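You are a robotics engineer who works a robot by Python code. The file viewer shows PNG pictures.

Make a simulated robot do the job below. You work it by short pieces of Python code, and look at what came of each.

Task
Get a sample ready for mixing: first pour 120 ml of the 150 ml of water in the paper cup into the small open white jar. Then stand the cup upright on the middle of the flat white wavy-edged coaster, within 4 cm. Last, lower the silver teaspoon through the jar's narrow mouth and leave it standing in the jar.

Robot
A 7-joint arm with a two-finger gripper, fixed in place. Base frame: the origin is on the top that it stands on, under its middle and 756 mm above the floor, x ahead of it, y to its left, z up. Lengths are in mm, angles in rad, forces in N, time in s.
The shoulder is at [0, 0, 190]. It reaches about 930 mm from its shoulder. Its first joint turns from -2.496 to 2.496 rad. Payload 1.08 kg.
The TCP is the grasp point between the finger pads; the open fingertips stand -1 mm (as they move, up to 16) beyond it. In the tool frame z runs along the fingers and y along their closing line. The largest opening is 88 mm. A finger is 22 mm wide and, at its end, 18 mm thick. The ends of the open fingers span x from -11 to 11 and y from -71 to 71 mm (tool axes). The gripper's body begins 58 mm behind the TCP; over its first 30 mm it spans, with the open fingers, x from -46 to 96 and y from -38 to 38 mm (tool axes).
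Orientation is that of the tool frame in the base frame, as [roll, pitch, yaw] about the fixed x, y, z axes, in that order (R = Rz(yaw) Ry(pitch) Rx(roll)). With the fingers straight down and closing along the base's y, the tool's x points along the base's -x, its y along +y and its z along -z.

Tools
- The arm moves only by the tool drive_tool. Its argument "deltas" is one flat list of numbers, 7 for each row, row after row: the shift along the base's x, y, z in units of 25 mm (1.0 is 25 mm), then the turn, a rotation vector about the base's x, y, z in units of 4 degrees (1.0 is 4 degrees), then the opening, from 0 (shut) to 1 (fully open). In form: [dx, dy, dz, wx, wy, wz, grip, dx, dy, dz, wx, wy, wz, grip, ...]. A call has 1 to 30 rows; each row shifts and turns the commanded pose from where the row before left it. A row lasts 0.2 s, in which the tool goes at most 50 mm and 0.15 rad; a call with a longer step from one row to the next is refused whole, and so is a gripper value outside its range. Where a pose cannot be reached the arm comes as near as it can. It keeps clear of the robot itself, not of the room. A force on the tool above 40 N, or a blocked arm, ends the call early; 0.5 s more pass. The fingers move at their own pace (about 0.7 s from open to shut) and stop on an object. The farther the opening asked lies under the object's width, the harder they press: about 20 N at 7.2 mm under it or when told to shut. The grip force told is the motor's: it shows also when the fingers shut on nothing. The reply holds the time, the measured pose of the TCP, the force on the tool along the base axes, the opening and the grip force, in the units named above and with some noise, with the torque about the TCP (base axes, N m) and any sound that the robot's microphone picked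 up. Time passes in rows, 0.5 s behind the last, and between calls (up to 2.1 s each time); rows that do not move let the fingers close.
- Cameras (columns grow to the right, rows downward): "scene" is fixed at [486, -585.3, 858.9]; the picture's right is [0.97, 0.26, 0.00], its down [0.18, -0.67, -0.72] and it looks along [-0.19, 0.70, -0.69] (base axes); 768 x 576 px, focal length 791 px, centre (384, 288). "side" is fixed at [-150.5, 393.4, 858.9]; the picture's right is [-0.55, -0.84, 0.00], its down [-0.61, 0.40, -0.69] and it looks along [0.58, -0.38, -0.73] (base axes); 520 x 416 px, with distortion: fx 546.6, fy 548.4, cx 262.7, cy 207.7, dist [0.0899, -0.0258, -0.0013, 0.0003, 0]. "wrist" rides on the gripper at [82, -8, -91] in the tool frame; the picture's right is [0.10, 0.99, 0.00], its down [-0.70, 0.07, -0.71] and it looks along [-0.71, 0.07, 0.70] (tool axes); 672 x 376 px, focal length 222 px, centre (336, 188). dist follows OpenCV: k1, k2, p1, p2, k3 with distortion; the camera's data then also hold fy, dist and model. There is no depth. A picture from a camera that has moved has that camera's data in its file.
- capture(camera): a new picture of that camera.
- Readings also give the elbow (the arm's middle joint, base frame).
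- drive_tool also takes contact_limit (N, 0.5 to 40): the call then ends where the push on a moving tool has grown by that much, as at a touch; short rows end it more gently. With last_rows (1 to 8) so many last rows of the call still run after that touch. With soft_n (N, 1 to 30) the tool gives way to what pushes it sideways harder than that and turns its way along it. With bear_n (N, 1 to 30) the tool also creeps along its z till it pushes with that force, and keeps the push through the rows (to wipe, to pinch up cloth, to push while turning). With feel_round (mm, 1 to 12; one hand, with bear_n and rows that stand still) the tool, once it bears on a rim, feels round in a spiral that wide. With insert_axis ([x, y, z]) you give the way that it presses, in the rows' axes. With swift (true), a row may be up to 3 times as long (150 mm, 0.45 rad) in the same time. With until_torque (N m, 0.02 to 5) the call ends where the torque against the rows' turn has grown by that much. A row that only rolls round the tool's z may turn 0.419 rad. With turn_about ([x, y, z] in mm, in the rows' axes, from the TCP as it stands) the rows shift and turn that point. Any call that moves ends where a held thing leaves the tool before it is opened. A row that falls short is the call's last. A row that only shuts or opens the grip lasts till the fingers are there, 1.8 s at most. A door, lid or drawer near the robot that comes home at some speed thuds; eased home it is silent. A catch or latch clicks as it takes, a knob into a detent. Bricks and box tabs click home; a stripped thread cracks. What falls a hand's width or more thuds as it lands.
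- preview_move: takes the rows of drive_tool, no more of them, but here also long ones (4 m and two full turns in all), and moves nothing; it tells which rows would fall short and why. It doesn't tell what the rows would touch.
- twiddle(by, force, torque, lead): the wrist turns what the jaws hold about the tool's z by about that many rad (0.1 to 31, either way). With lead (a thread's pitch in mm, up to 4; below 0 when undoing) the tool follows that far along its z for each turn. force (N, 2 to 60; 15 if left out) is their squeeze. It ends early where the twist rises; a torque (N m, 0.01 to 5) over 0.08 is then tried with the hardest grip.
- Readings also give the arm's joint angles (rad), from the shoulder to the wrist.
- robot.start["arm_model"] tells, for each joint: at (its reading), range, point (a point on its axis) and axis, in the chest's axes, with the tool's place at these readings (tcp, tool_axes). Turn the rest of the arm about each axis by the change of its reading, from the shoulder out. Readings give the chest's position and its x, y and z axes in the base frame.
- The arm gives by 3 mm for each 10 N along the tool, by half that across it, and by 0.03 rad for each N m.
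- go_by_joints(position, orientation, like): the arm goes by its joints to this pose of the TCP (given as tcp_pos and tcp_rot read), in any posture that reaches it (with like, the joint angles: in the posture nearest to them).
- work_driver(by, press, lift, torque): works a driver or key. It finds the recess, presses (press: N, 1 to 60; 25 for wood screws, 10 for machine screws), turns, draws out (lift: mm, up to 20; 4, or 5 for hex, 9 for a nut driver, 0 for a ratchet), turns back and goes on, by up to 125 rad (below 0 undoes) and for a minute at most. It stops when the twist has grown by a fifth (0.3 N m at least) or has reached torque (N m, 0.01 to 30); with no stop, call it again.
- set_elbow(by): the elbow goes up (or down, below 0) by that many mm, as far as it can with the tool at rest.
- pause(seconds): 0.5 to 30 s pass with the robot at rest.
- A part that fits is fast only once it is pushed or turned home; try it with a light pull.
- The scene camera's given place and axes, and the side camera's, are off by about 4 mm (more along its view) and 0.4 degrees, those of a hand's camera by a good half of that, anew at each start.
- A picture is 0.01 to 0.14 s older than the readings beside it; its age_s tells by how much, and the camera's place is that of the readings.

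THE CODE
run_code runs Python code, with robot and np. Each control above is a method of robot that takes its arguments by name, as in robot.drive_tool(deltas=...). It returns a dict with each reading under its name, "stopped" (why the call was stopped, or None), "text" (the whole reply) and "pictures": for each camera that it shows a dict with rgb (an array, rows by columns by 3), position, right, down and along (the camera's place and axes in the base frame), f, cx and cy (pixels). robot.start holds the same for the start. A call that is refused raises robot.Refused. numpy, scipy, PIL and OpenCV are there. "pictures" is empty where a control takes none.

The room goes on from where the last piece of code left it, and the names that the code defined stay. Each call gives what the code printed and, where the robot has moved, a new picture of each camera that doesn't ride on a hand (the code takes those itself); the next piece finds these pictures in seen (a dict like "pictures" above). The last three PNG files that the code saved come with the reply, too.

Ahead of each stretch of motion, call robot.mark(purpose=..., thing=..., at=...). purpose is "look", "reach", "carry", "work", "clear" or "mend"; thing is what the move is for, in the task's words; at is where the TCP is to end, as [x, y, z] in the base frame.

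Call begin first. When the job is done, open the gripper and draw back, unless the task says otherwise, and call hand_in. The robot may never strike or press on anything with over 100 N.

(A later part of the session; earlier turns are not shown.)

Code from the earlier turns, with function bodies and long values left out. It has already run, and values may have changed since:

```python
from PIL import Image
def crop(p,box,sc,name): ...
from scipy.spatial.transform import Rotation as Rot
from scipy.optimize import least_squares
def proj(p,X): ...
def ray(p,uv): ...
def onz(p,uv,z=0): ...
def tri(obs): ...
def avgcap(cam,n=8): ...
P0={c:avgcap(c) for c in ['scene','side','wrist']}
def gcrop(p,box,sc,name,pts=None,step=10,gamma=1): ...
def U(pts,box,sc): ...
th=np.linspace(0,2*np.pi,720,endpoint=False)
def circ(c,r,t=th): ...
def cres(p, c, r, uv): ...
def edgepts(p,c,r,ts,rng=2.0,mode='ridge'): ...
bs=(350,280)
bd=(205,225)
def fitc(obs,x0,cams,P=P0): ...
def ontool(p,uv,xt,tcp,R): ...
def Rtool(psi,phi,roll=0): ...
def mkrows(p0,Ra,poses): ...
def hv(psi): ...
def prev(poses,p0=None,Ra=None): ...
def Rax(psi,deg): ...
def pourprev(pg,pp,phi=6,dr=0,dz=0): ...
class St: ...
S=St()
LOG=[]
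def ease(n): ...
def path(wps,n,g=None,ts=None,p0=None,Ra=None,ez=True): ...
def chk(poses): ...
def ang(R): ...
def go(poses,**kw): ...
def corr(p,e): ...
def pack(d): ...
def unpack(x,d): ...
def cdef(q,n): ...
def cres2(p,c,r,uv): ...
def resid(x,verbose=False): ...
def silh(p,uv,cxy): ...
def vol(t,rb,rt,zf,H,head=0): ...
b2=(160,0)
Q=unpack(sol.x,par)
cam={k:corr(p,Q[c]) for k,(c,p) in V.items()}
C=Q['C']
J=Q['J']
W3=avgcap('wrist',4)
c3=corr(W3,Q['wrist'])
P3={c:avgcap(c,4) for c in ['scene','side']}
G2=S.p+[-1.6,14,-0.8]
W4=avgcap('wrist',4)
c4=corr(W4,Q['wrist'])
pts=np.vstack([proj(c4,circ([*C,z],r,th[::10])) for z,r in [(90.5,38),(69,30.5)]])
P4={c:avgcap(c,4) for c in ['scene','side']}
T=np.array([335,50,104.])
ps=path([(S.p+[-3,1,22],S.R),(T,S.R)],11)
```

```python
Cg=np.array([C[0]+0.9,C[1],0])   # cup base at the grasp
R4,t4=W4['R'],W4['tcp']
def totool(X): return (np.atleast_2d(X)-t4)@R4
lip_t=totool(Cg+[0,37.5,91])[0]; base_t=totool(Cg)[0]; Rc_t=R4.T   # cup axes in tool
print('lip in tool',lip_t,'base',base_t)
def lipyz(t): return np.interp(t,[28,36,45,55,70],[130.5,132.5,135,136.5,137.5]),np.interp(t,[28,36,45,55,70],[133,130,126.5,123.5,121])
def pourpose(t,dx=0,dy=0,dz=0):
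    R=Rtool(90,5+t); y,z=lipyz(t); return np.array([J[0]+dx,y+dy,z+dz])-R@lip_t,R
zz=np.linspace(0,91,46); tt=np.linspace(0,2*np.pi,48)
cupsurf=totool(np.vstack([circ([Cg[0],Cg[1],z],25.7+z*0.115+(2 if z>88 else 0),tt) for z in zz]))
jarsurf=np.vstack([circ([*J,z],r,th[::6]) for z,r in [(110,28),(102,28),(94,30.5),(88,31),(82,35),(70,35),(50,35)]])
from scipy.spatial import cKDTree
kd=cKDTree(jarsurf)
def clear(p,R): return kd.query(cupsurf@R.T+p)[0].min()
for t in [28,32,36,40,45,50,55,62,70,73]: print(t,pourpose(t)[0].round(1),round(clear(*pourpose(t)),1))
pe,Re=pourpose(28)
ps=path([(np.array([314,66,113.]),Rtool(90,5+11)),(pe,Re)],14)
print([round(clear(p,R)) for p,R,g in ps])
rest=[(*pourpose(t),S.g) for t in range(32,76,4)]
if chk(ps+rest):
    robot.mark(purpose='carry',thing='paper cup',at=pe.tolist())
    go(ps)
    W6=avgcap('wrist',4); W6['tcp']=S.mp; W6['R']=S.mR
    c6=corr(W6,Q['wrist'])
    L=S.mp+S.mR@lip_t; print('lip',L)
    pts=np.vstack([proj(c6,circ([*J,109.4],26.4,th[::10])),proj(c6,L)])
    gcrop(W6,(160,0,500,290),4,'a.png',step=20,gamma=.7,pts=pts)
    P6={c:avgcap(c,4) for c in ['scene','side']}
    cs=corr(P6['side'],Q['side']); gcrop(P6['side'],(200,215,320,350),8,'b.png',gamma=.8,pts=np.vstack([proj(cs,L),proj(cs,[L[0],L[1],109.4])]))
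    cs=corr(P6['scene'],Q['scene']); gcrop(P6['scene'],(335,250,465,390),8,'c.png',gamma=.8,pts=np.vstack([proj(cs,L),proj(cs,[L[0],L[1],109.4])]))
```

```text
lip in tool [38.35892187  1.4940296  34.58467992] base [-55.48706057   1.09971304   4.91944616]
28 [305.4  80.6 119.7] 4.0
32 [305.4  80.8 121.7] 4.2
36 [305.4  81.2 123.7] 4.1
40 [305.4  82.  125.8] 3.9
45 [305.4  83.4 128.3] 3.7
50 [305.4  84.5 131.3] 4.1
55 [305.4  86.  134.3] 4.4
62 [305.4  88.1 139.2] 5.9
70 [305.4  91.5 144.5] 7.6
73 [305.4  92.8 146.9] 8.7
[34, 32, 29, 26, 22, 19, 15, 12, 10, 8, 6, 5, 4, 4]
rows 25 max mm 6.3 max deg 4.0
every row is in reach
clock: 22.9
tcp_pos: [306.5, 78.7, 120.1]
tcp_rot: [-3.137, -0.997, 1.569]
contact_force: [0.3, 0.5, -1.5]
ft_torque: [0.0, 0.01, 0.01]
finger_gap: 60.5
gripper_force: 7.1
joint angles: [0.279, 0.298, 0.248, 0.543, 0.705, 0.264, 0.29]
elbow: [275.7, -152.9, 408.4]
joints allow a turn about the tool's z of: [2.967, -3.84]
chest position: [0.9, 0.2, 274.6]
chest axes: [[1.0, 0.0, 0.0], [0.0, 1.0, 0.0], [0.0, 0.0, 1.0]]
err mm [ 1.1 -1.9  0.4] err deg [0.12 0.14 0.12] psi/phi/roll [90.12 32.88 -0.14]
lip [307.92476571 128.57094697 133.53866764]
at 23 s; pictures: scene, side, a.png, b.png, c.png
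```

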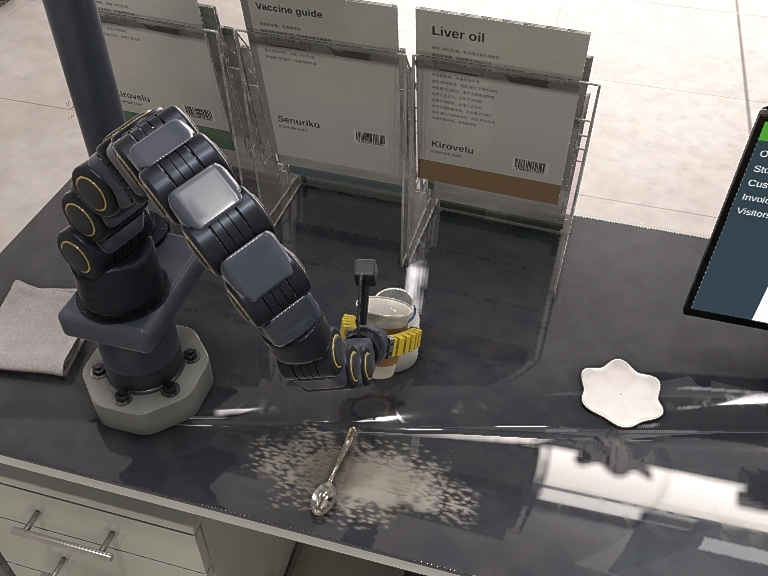

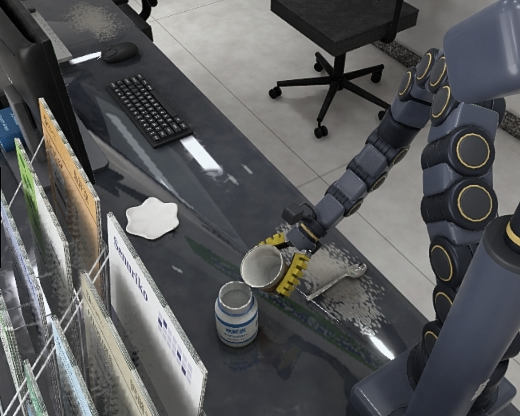

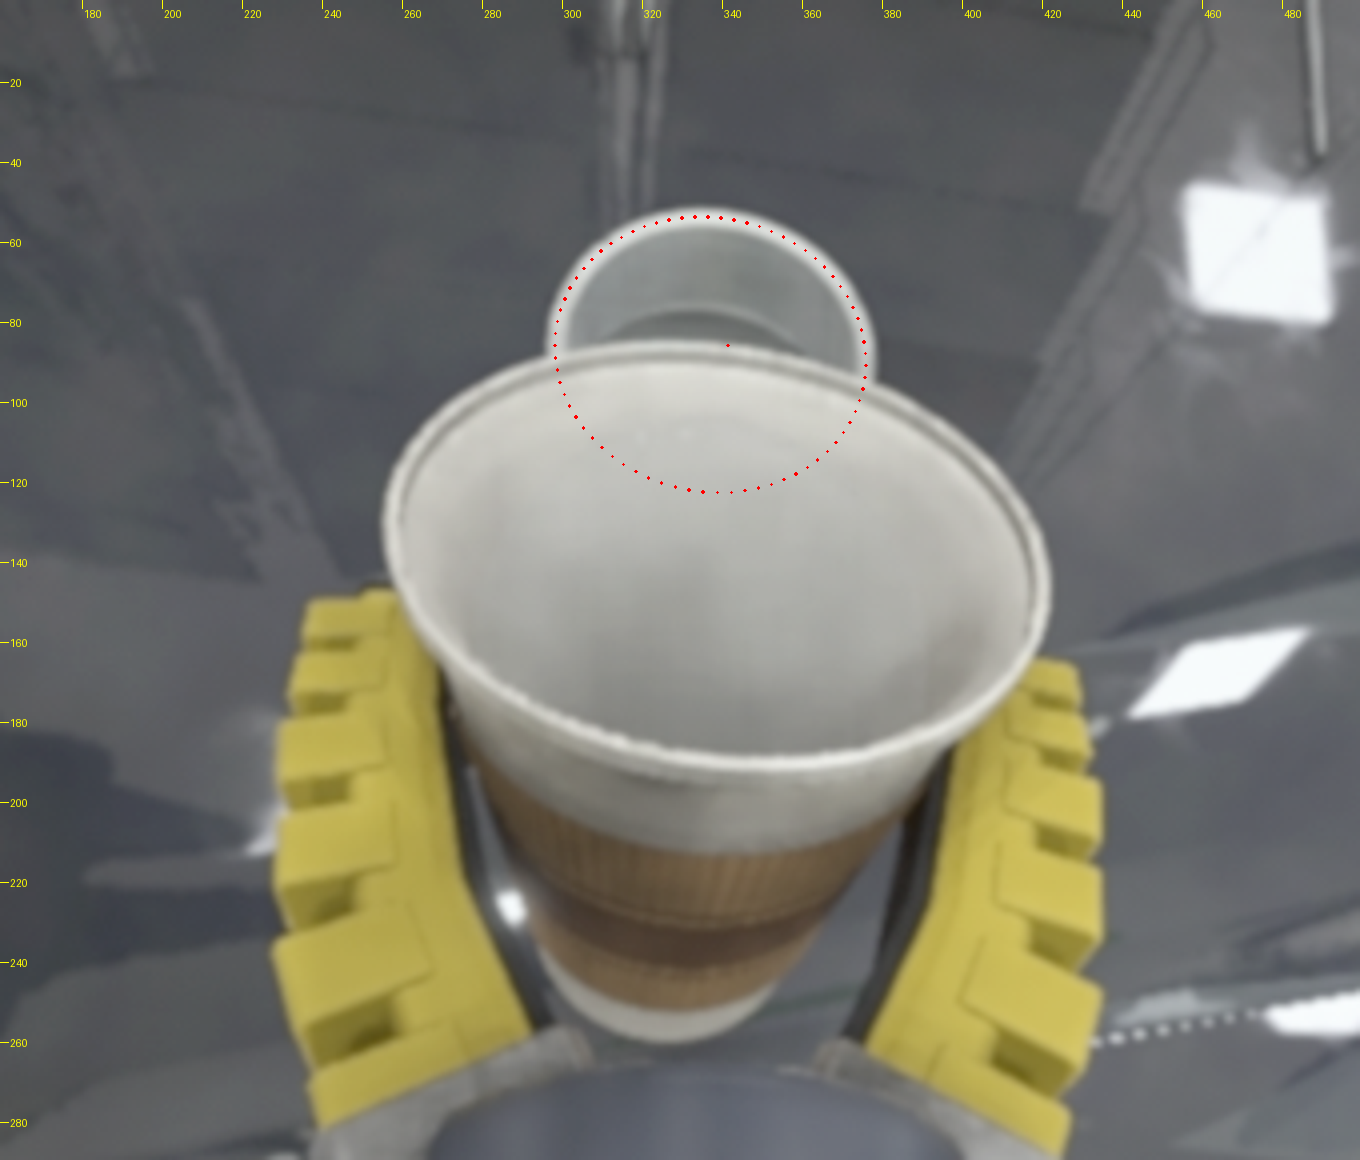

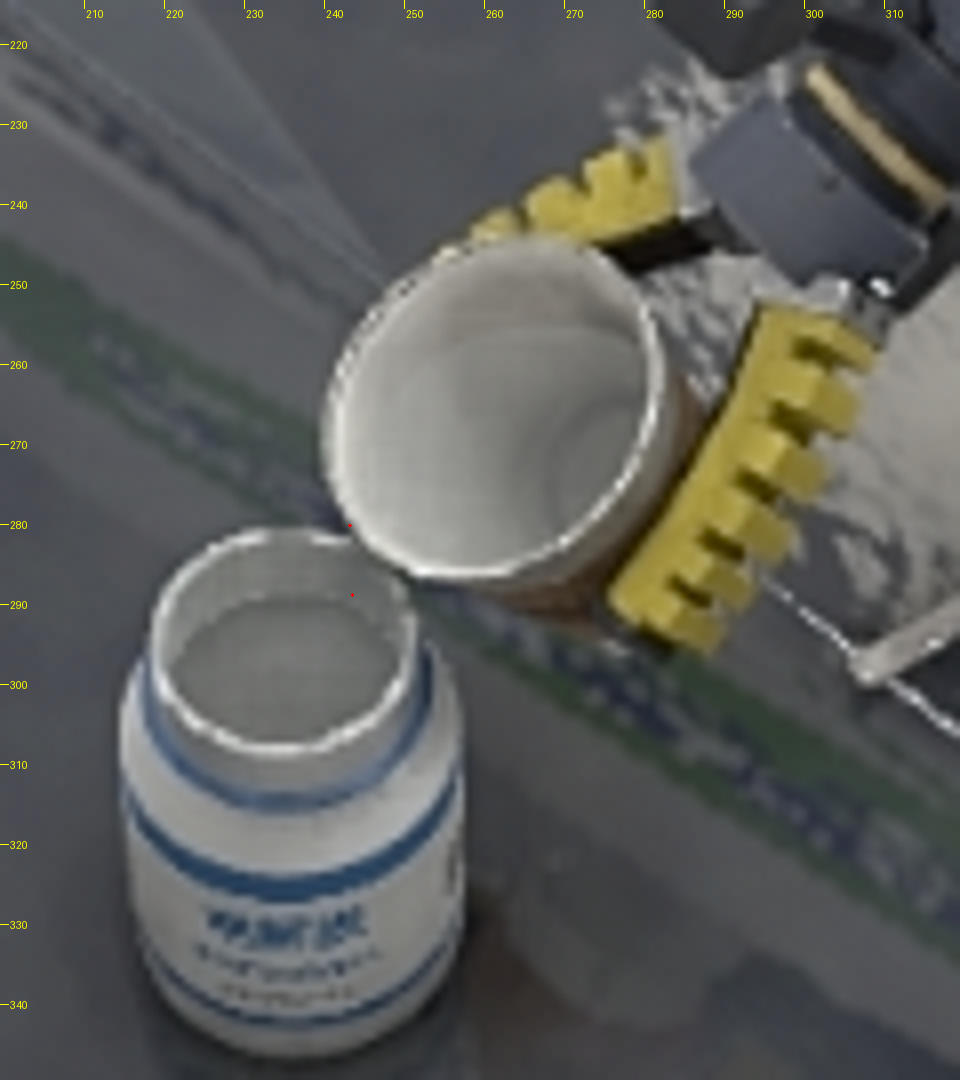

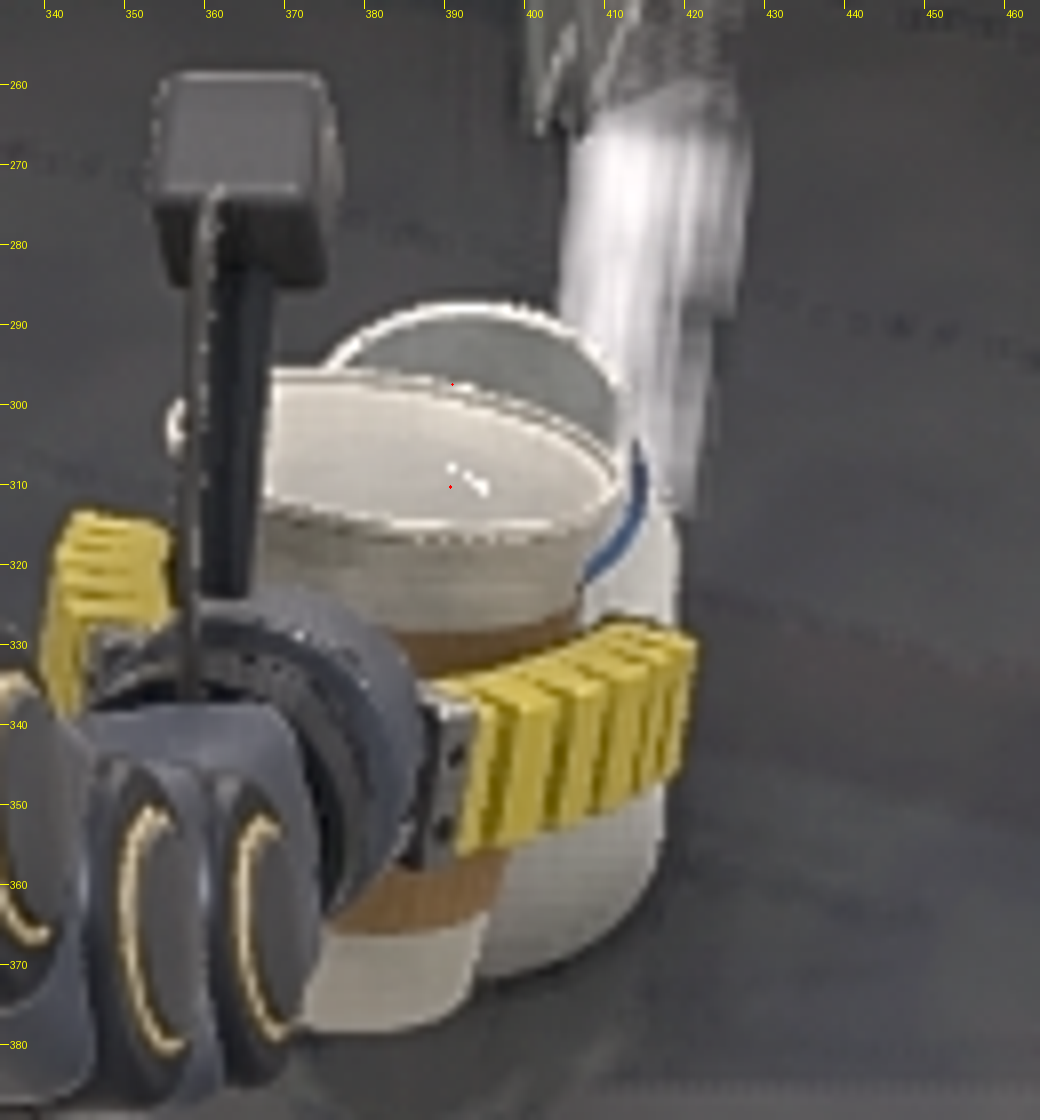

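```python
def lipyz(t): return np.interp(t,[28,36,45,55,70],[130.5,135.5,137.5,138.5,139]),np.interp(t,[28,36,45,55,70],[133,132.5,128.5,125,121.5])
w=np.r_[0.7,1.3,1.6,1.6,1.5,1.3,np.full(20,1.2),1.0,0.8,0.6,0.3]; tsq=28+np.cumsum(w)/w.sum()*35
ps=[(*pourpose(t,dx=-0.6),S.g) for t in tsq]
print([round(clear(p,R),1) for p,R,g in ps])
if chk(ps):
    robot.mark(purpose='work',thing='paper cup',at=ps[-1][0].tolist())
    go(ps)
    Wa=robot.capture(camera='wrist')['pictures']['wrist']; gcrop(Wa,(220,40,460,240),5,'b.png',step=20)
    r=robot.pause(seconds=3); print(r['text'])
    S.mp=np.array(r['tcp_pos']); S.mR=Rot.from_euler('xyz',r['tcp_rot']).as_matrix(); print(ang(S.mR))
    W7=avgcap('wrist',8); W7['tcp']=S.mp; W7['R']=S.mR
    gcrop(W7,(220,40,460,240),5,'a.png',step=20)
    P7={c:avgcap(c,6) for c in ['side']}
    gcrop(P7['side'],(200,225,300,350),9,'c.png',gamma=.8)
```

```text
[np.float64(3.9), np.float64(3.8), np.float64(3.8), np.float64(3.8), np.float64(3.6), np.float64(3.6), np.float64(3.6), np.float64(3.7), np.float64(3.8), np.float64(3.8), np.float64(3.8), np.float64(3.7), np.float64(3.7), np.float64(3.8), np.float64(3.9), np.float64(4.1), np.float64(4.2), np.float64(4.4), np.float64(4.5), np.float64(4.7), np.float64(4.8), np.float64(4.9), np.float64(5.1), np.float64(5.4), np.float64(5.6), np.float64(5.8), np.float64(6.1), np.float64(6.2), np.float64(6.3), np.float64(6.4)]
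rows 30 max mm 1.5 max deg 1.6
every row is in reach
clock: 29.9
tcp_pos: [306.0, 90.3, 141.4]
tcp_rot: [3.138, -0.388, 1.57]
contact_force: [0.1, 1.1, -1.4]
ft_torque: [-0.01, 0.0, 0.03]
finger_gap: 60.5
gripper_force: 6.7
joint angles: [-0.007, 0.164, 0.014, 0.588, 0.911, 0.155, 0.709]
elbow: [257.5, -0.6, 512.8]
joints allow a turn about the tool's z of: [2.443, -5.236]
chest position: [0.9, 0.2, 274.6]
chest axes: [[1.0, 0.0, 0.0], [0.0, 1.0, 0.0], [0.0, 0.0, 1.0]]
err mm [1.2 0.1 0.6] err deg [ 0.23 -0.19 -0.12] psi/phi/roll [89.88 67.77  0.19]
clock: 33.5
tcp_pos: [306.0, 90.2, 141.5]
tcp_rot: [3.138, -0.388, 1.57]
contact_force: [0.2, -1.0, -0.4]
mean force: [0.16, -0.2, -0.63]
ft_torque: [0.01, -0.04, -0.03]
finger_gap: 60.5
gripper_force: 7.1
joint angles: [-0.007, 0.164, 0.014, 0.588, 0.911, 0.155, 0.71]
elbow: [257.5, -0.6, 512.8]
chest position: [0.9, 0.2, 274.6]
chest axes: [[1.0, 0.0, 0.0], [0.0, 1.0, 0.0], [0.0, 0.0, 1.0]]
[89.88 67.77  0.19]
at 36 s; pictures: scene, side, b.png, a.png, c.png
```

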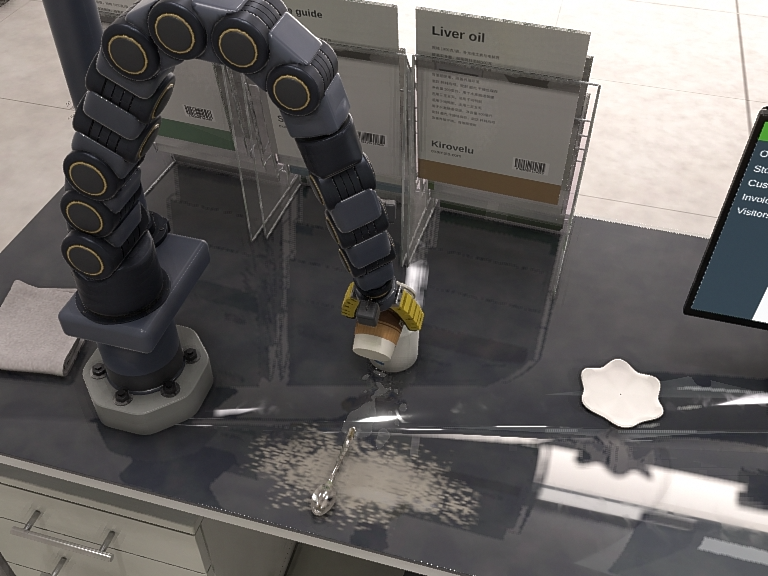

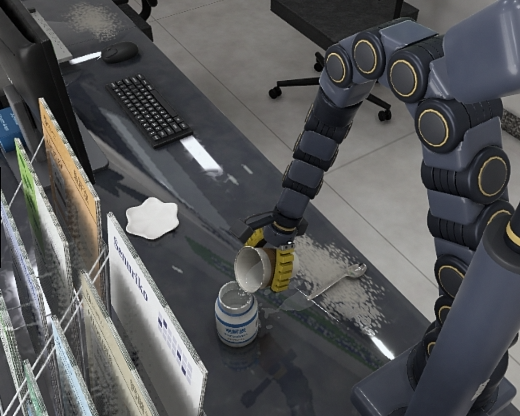

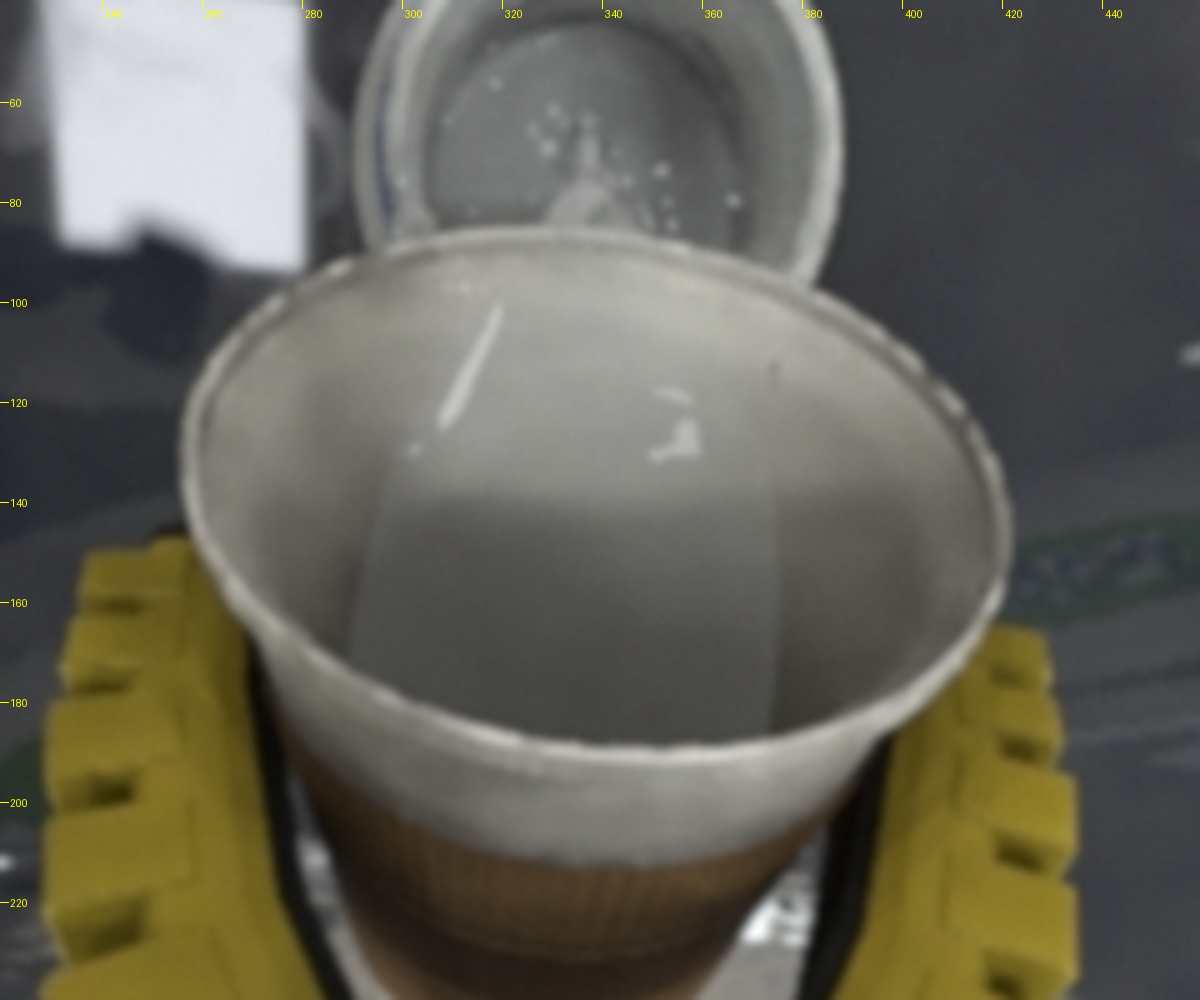

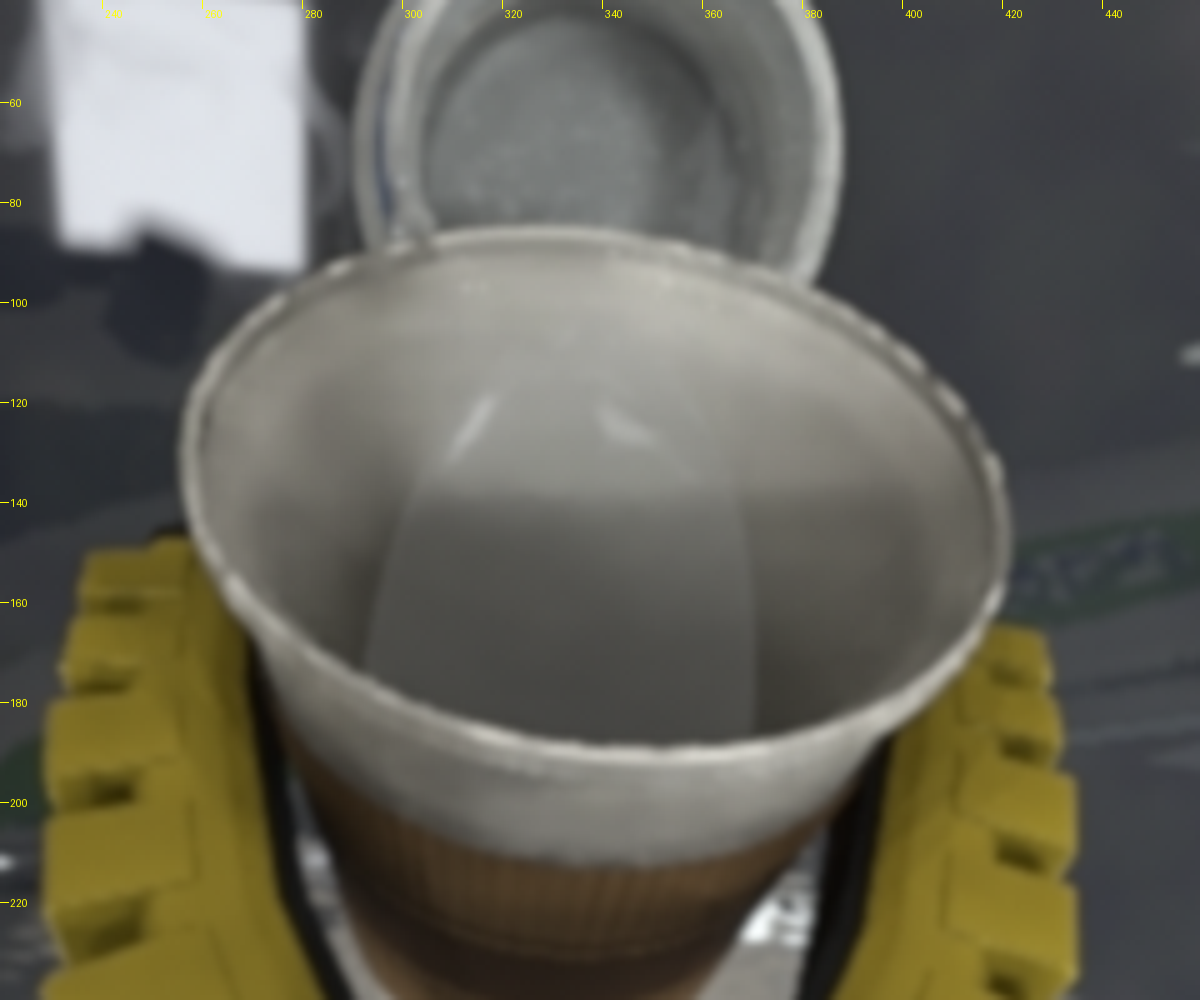

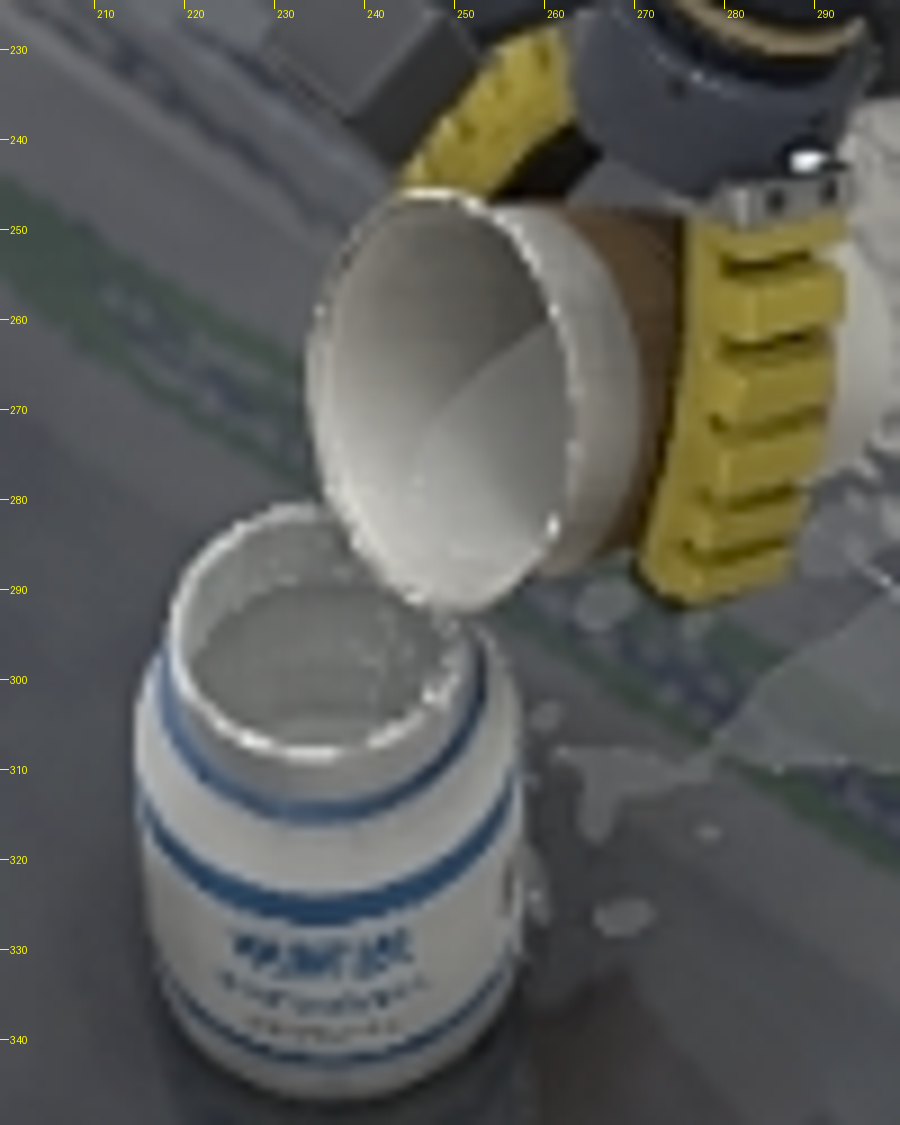

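```python
P8={c:robot.capture(camera=c)['pictures'][c] for c in ['scene','side','wrist']}
gcrop(P8['scene'],(320,300,460,470),7,'a.png',gamma=.7)
gcrop(P8['side'],(205,235,345,355),8,'b.png',gamma=.7)
gcrop(P8['wrist'],(180,0,500,376),3,'c.png',gamma=.7,step=20)
```

```text
at 38 s; pictures: a.png, b.png, c.png
```

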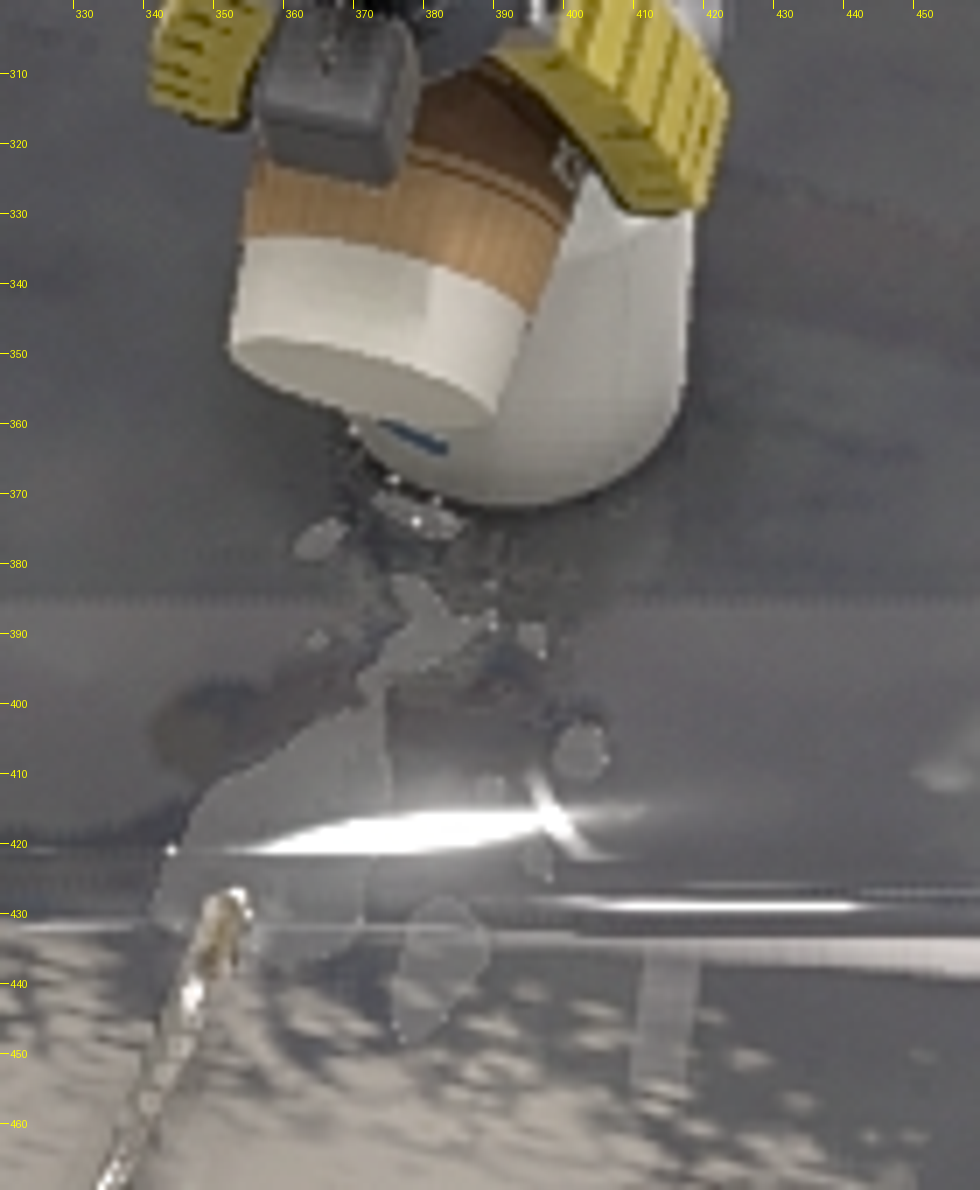

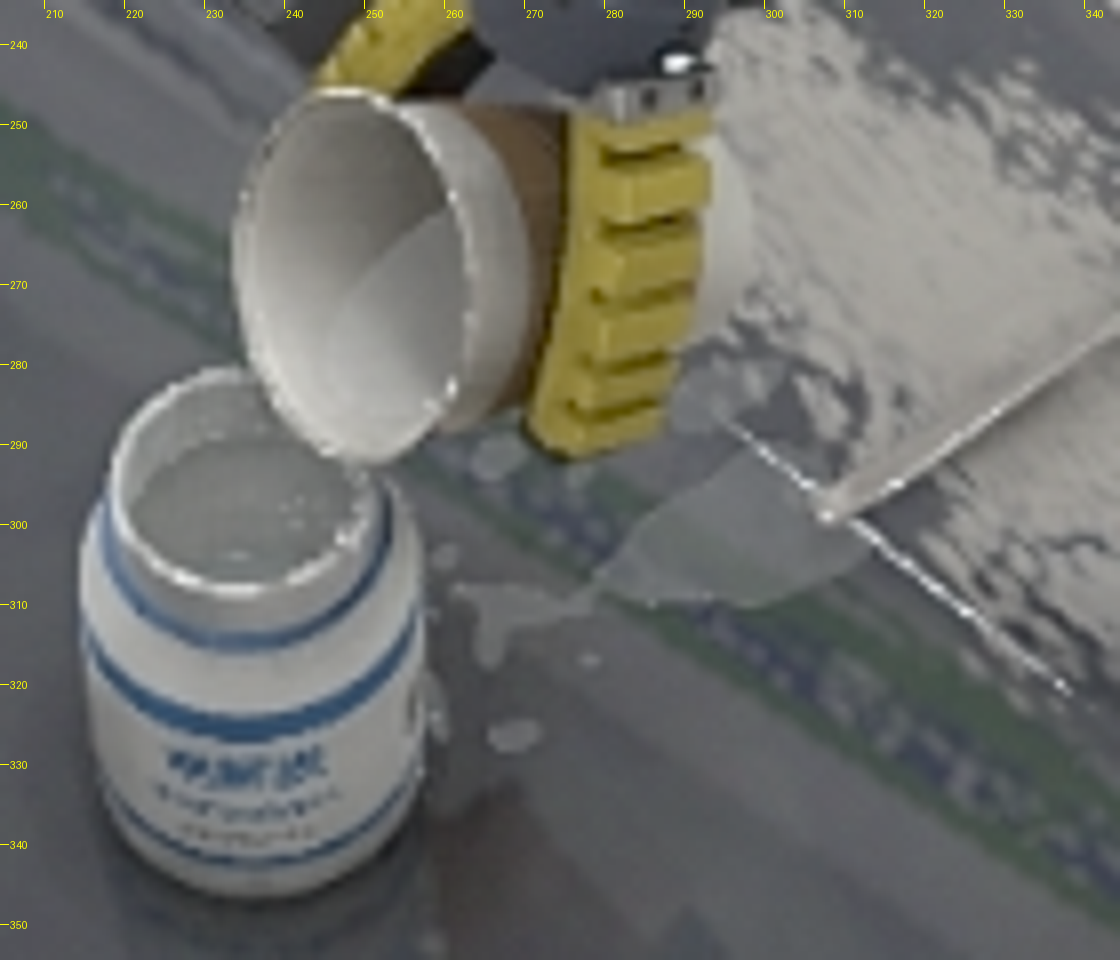

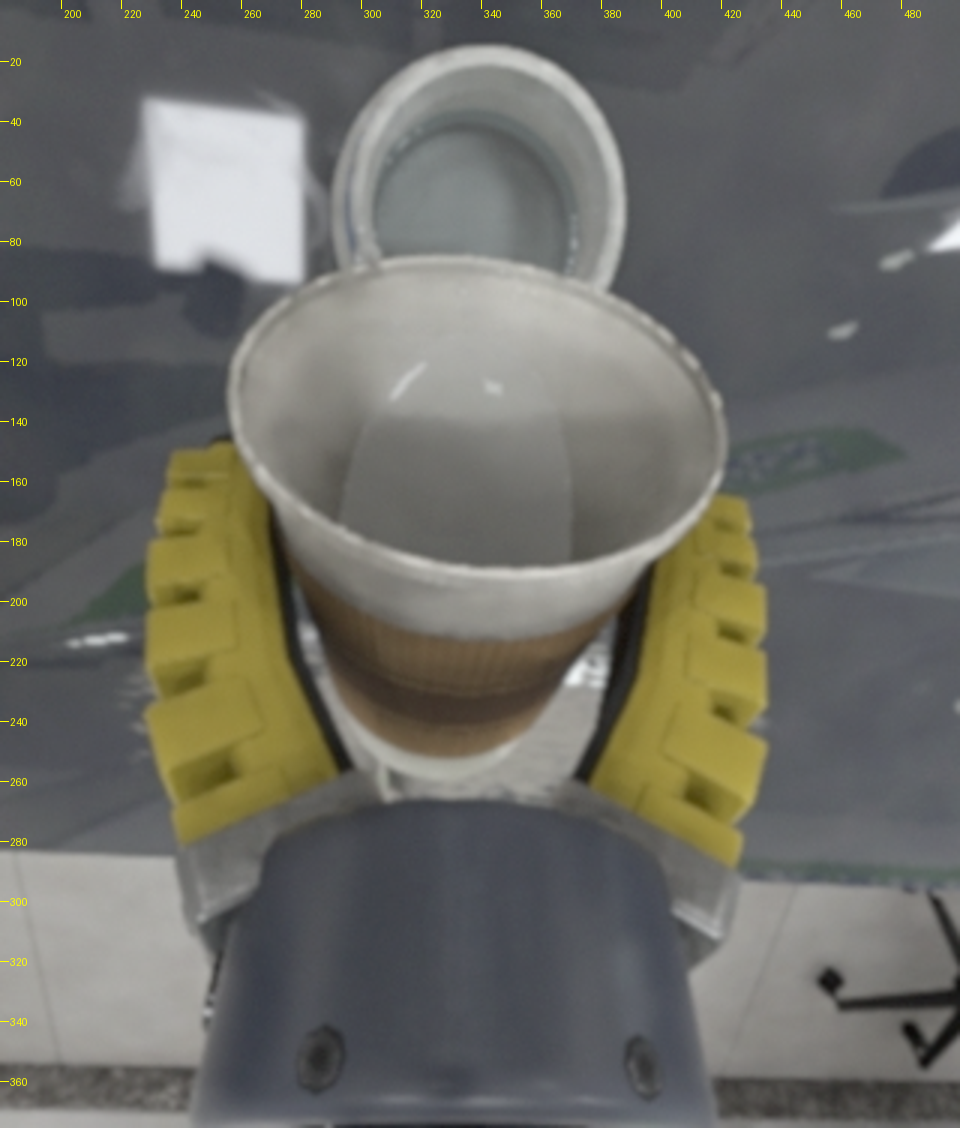

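```python
W8=avgcap('wrist',10); W8['tcp']=S.mp; W8['R']=S.mR
def stretch(p,box,sc,name,lo,hi,pts=None,step=10):
    q=dict(p); q['rgb']=np.clip((p['rgb'].astype(float)-lo)/(hi-lo)*255,0,255).astype(np.uint8); gcrop(q,box,sc,name,pts=pts,step=step)
stretch(W8,(280,5,400,105),10,'a.png',60,190)
stretch(W8,(250,75,430,200),7,'b.png',50,190)
P8={c:avgcap(c,8) for c in ['scene','side']}
stretch(P8['side'],(210,240,280,320),13,'c.png',50,200)
```

```text
at 38 s; pictures: a.png, b.png, c.png
```

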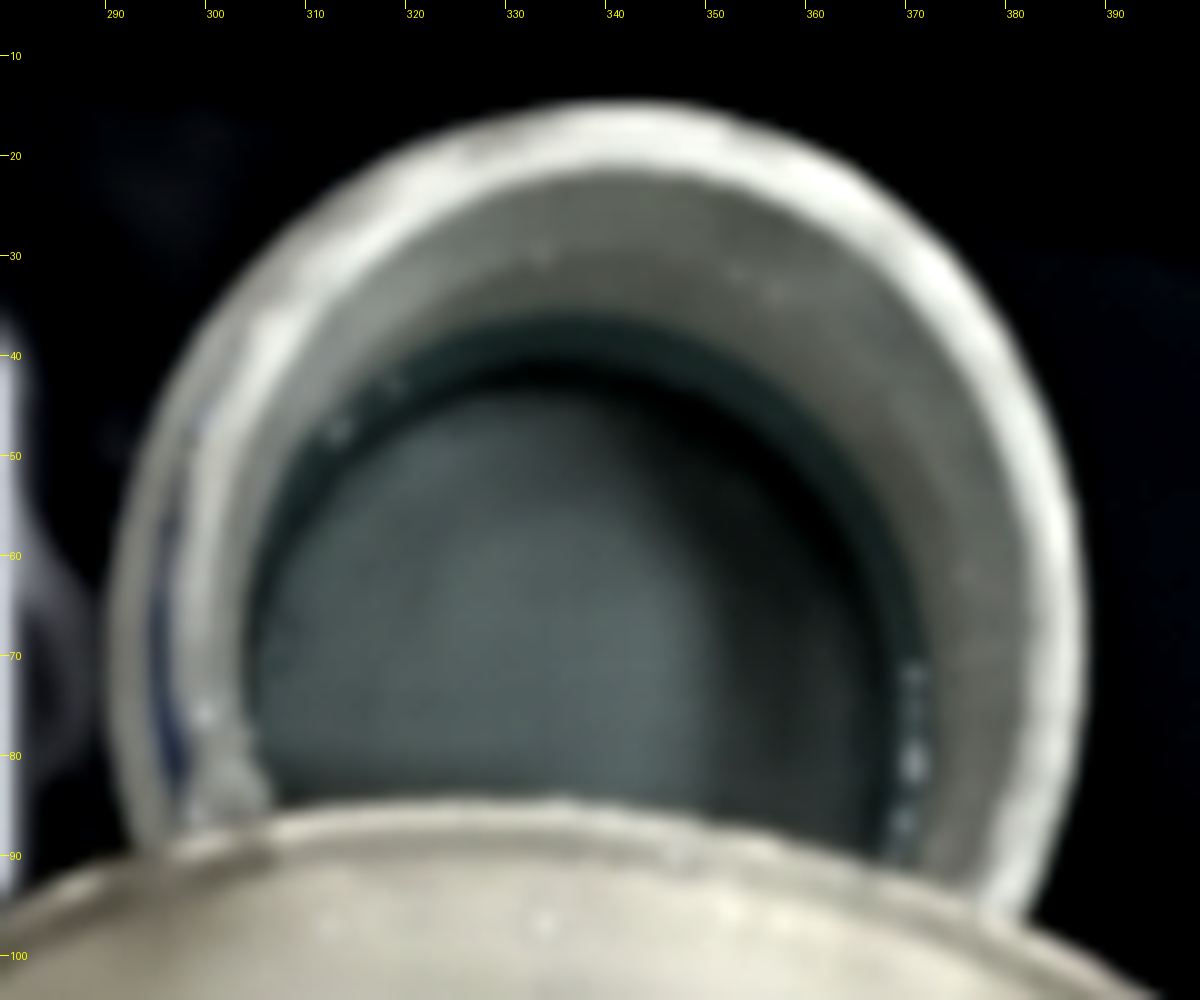

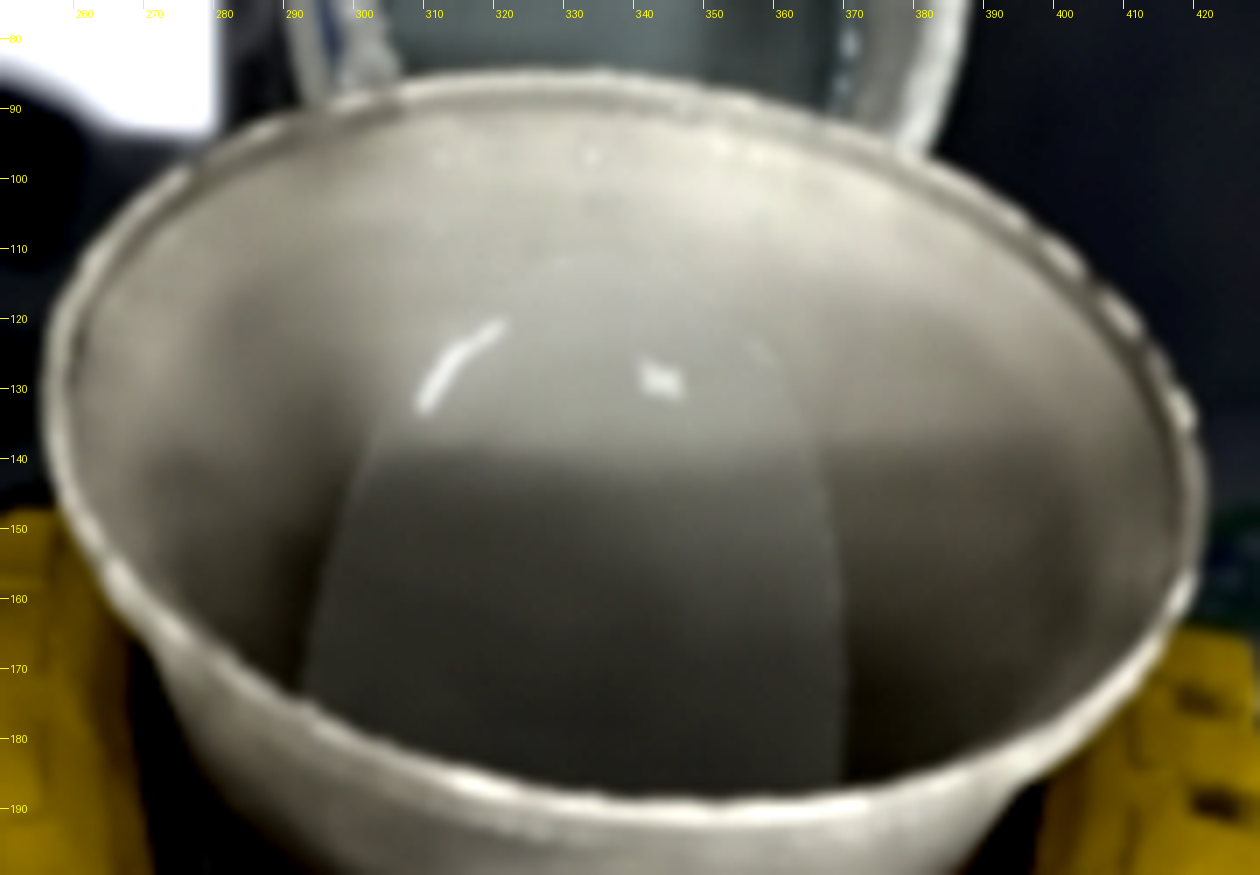

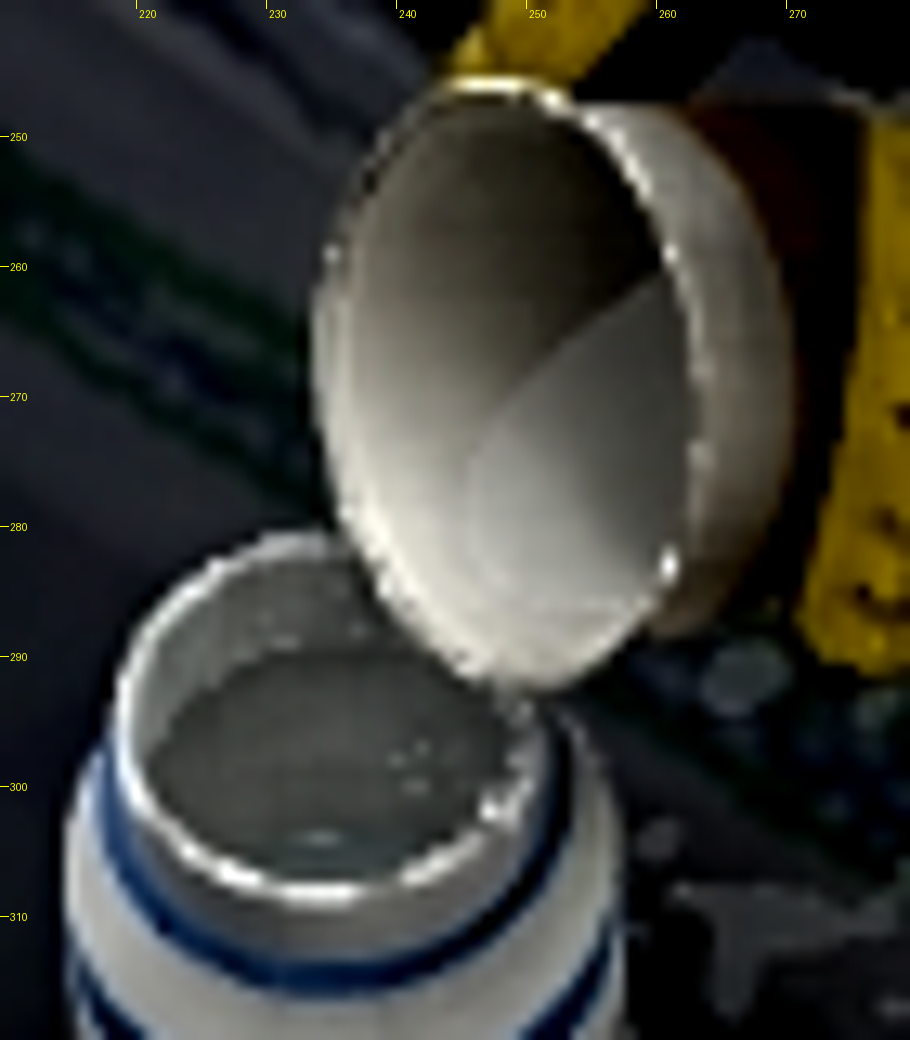

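```python
c8=corr(W8,Q['wrist']); s8=corr(P8['side'],Q['side'])
def cupframe(tcp,R): return tcp+R@base_t, R@Rc_t
def hitcone(p,uv,tcp,R,rb=23.5,rt=35,zf=6,H=91,sx=1.0):
    o,Rc=cupframe(tcp,R); a=Rc.T@(p['position']-o); d=Rc.T@ray(p,uv); k=(rt-rb)/(H-zf); r0=rb-k*zf
    a2=a/[sx,1,1]; d2=d/[sx,1,1]
    A=d2[0]**2+d2[1]**2-(k*d2[2])**2; B=2*(a2[0]*d2[0]+a2[1]*d2[1]-(r0+k*a2[2])*k*d2[2]); Cc=a2[0]**2+a2[1]**2-(r0+k*a2[2])**2
    t=(-B+np.sqrt(B*B-4*A*Cc))/(2*A); X=a+t*d; return X,o+Rc@X
o,Rc=cupframe(S.mp,S.mR); tilt=np.degrees(np.arccos(Rc[2,2])); lipin=o+Rc@[0,35,91]; print('tilt',tilt,'inner lip',lipin)
for uv in U([(303,680),(325,560),(368,445),(450,340),(590,255),(730,320),(805,430),(838,570),(846,700),(843,780)],(250,75),7):
    print('w',[np.round(x,1) for x in hitcone(c8,uv,S.mp,S.mR,sx=.96)])
for uv in U([(655,280),(580,330),(500,400),(468,480),(485,570)],(210,240),13):
    print('s',[np.round(x,1) for x in hitcone(s8,uv,S.mp,S.mR,sx=.96)])
for h in [0,-1,-2,-3,-4,-5]: print(h,vol(tilt,23.5,35,6,91,h).round(1))
# jar
rim_o=U([(630,99),(1088,650),(900,205),(1030,400),(400,150),(1060,830)],(280,5),10)
rim_i=U([(620,166),(1030,650),(860,262),(985,430),(420,215),(255,440),(1000,830)],(280,5),10)
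wat=U([(570,312),(430,347),(330,425),(720,345),(840,445),(905,565),(930,700),(922,820)],(280,5),10)
for nm,uv,r0 in [('out',rim_o,28),('in',rim_i,25)]:
    r=least_squares(lambda x:cres2(c8,[x[0],x[1],109.4],x[2],uv),[*J,r0]); print(nm,r.x.round(1),r.fun.round(1))
for rr in [31,32,33,34]:
    r=least_squares(lambda x:cres2(c8,[x[0],x[1],x[2]],rr,wat),[*J,30]); print(rr,r.x.round(1),r.fun.round(1))
    r=least_squares(lambda x:cres2(s8,[*J,x[0]],rr,U([(320,830)],(210,240),13)),[40]); print('  side',r.x.round(1))
```

```text
tilt 62.91460240615824 inner lip [307.64269819 137.65064968 126.22969684]
w [array([-25.7,   9.9,  43. ]), array([281.7,  83.7, 126.6])]
w [array([-24.2,  15.9,  52.3]), array([283.2,  94.7, 125.6])]
w [array([-21. ,  21.9,  60.7]), array([286.5, 104.8, 124.1])]
w [array([-14.5,  28.1,  67.9]), array([293. , 114. , 121.9])]
w [array([-3.1, 32.6, 74.6]), array([304.4, 122. , 120.9])]
w [array([ 9.5, 30.7, 70.9]), array([317.1, 117.8, 120.9])]
w [array([17.2, 25.7, 63.9]), array([324.7, 109.2, 122.2])]
w [array([22. , 19.3, 53.6]), array([329.4,  97.1, 123.2])]
w [array([24.5, 12.9, 43.4]), array([331.8,  85. , 124.3])]
w [array([25.3,  8.6, 36.9]), array([332.5,  77.3, 125.2])]
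s [array([24.6, 11.3, 39.2]), array([331.9,  80.6, 123.9])]
s [array([23.1, 17. , 50.3]), array([330.5,  93.1, 123.8])]
s [array([19.4, 23.8, 63.2]), array([326.9, 107.7, 123.6])]
s [array([12.1, 29.7, 70.8]), array([319.6, 117.2, 121.8])]
s [array([-0.3, 32.8, 75. ]), array([307.3, 122.4, 120.9])]
0 51.2
-1 47.0
-2 43.0
-3 39.2
-4 35.6
-5 32.2
out [306.6 143.1  29.6] [ 0.   0.   0.5 -0.6 -0.1  0.2]
in [307.5 144.4  25.1] [ 0.3 -0.1 -0.5 -0.5  1.1 -1.   0.7]
31 [307.4 144.6  46.3] [ 0.1  0.1 -0.2  0.2 -0.1 -0.2 -0.2  0.3]
  side [36.6]
32 [307.7 145.1  39.4] [ 0.1  0.1 -0.2  0.2 -0.1 -0.2 -0.2  0.3]
  side [35.1]
33 [307.9 145.5  32.4] [ 0.1  0.1 -0.2  0.2 -0.1 -0.2 -0.2  0.3]
  side [33.6]
34 [308.2 146.   25.5] [ 0.1  0.1 -0.2  0.2 -0.1 -0.2 -0.2  0.3]
  side [32.1]
at 38 s; pictures: none, as the robot has not moved
```

```python
print(LOG[-1]['pictures'].keys(), LOG[-1]['clock'])
pp=LOG[-1]['pictures']
if 'scene' in pp:
    a=np.hstack([pp['scene']['rgb'][330:460,330:430],P8['scene']['rgb'][330:460,330:430]])
    Image.fromarray((255*(a/255.)**.7).astype(np.uint8)).resize((1400,910),Image.BICUBIC).save('a.png')
if 'side' in pp:
    a=np.hstack([pp['side']['rgb'][240:350,210:325],P8['side']['rgb'][240:350,210:325]])
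    Image.fromarray((255*(a/255.)**.7).astype(np.uint8)).resize((1610,770),Image.BICUBIC).save('b.png')
for uv in U([(226,215),(240,320),(262,420),(612,225),(611,300)],b2,4): print('w4',silh(corr(W4,Q['wrist']),uv,J))
for uv in U([(135,400),(137,520),(553,400),(546,550)],bs,8): print('sc',silh(cam['sc'],uv,J))
for uv in U([(99,830),(108,980),(530,830),(531,1000)],bd,10): print('sd',silh(cam['sd'],uv,J))
g=P8['side']['rgb'].astype(float)
for v in range(298,308): print(v,g[v,232:237].mean(0).round(1), g[v,227:230].mean(0).round(1), P0['side']['rgb'][v,232:237].mean(0).round(1))
print(proj(s8,[[*(J+32.8*np.array([.88,-.47])),z] for z in (28,31,34,37,40)]))
```

```text
dict_keys([]) 29.9
w4 (np.float64(77.0), np.float64(35.6))
w4 (np.float64(58.4), np.float64(38.4))
w4 (np.float64(37.4), np.float64(39.7))
w4 (np.float64(76.6), np.float64(37.0))
w4 (np.float64(61.9), np.float64(37.1))
sc (np.float64(54.6), np.float64(36.8))
sc (np.float64(23.3), np.float64(36.7))
sc (np.float64(56.9), np.float64(36.3))
sc (np.float64(17.6), np.float64(36.5))
sd (np.float64(78.9), np.float64(35.8))
sd (np.float64(33.1), np.float64(37.2))
sd (np.float64(69.3), np.float64(36.5))
sd (np.float64(15.8), np.float64(36.3))
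298 [91.4 92.8 90.6] [91.3 92.7 90.3] [96.4 98.4 95.8]
299 [87.2 89.2 87. ] [90.7 91.7 89.7] [93.4 94.8 92.8]
300 [88.8 90.8 88.6] [90.3 91.7 89.7] [93.8 95.  93. ]
301 [87.6 89.6 87.6] [90.7 92.7 90. ] [93.4 94.8 92.8]
302 [85.2 87.4 85.6] [91.  93.  90.3] [92.4 93.6 91.6]
303 [82.6 85.4 84. ] [88. 90. 88.] [89.  90.4 87.8]
304 [ 95.8 100.6 100. ] [87.3 89.3 87.3] [89.2 90.4 88.4]
305 [81.4 86.6 86.8] [80.3 83.  80.7] [90.6 92.2 89.6]
306 [85.  90.  89.4] [133.  135.7 134. ] [90.4 91.6 89.2]
307 [88.4 92.  90.8] [209.3 211.7 210.3] [89.6 91.4 88.6]
[[235.63801236 305.09453167]
 [235.57912375 304.14733166]
 [235.51996492 303.1960322 ]
 [235.46053391 302.24060525]
 [235.40082871 301.28102248]]
at 38 s; pictures: none, as the robot has not moved
```

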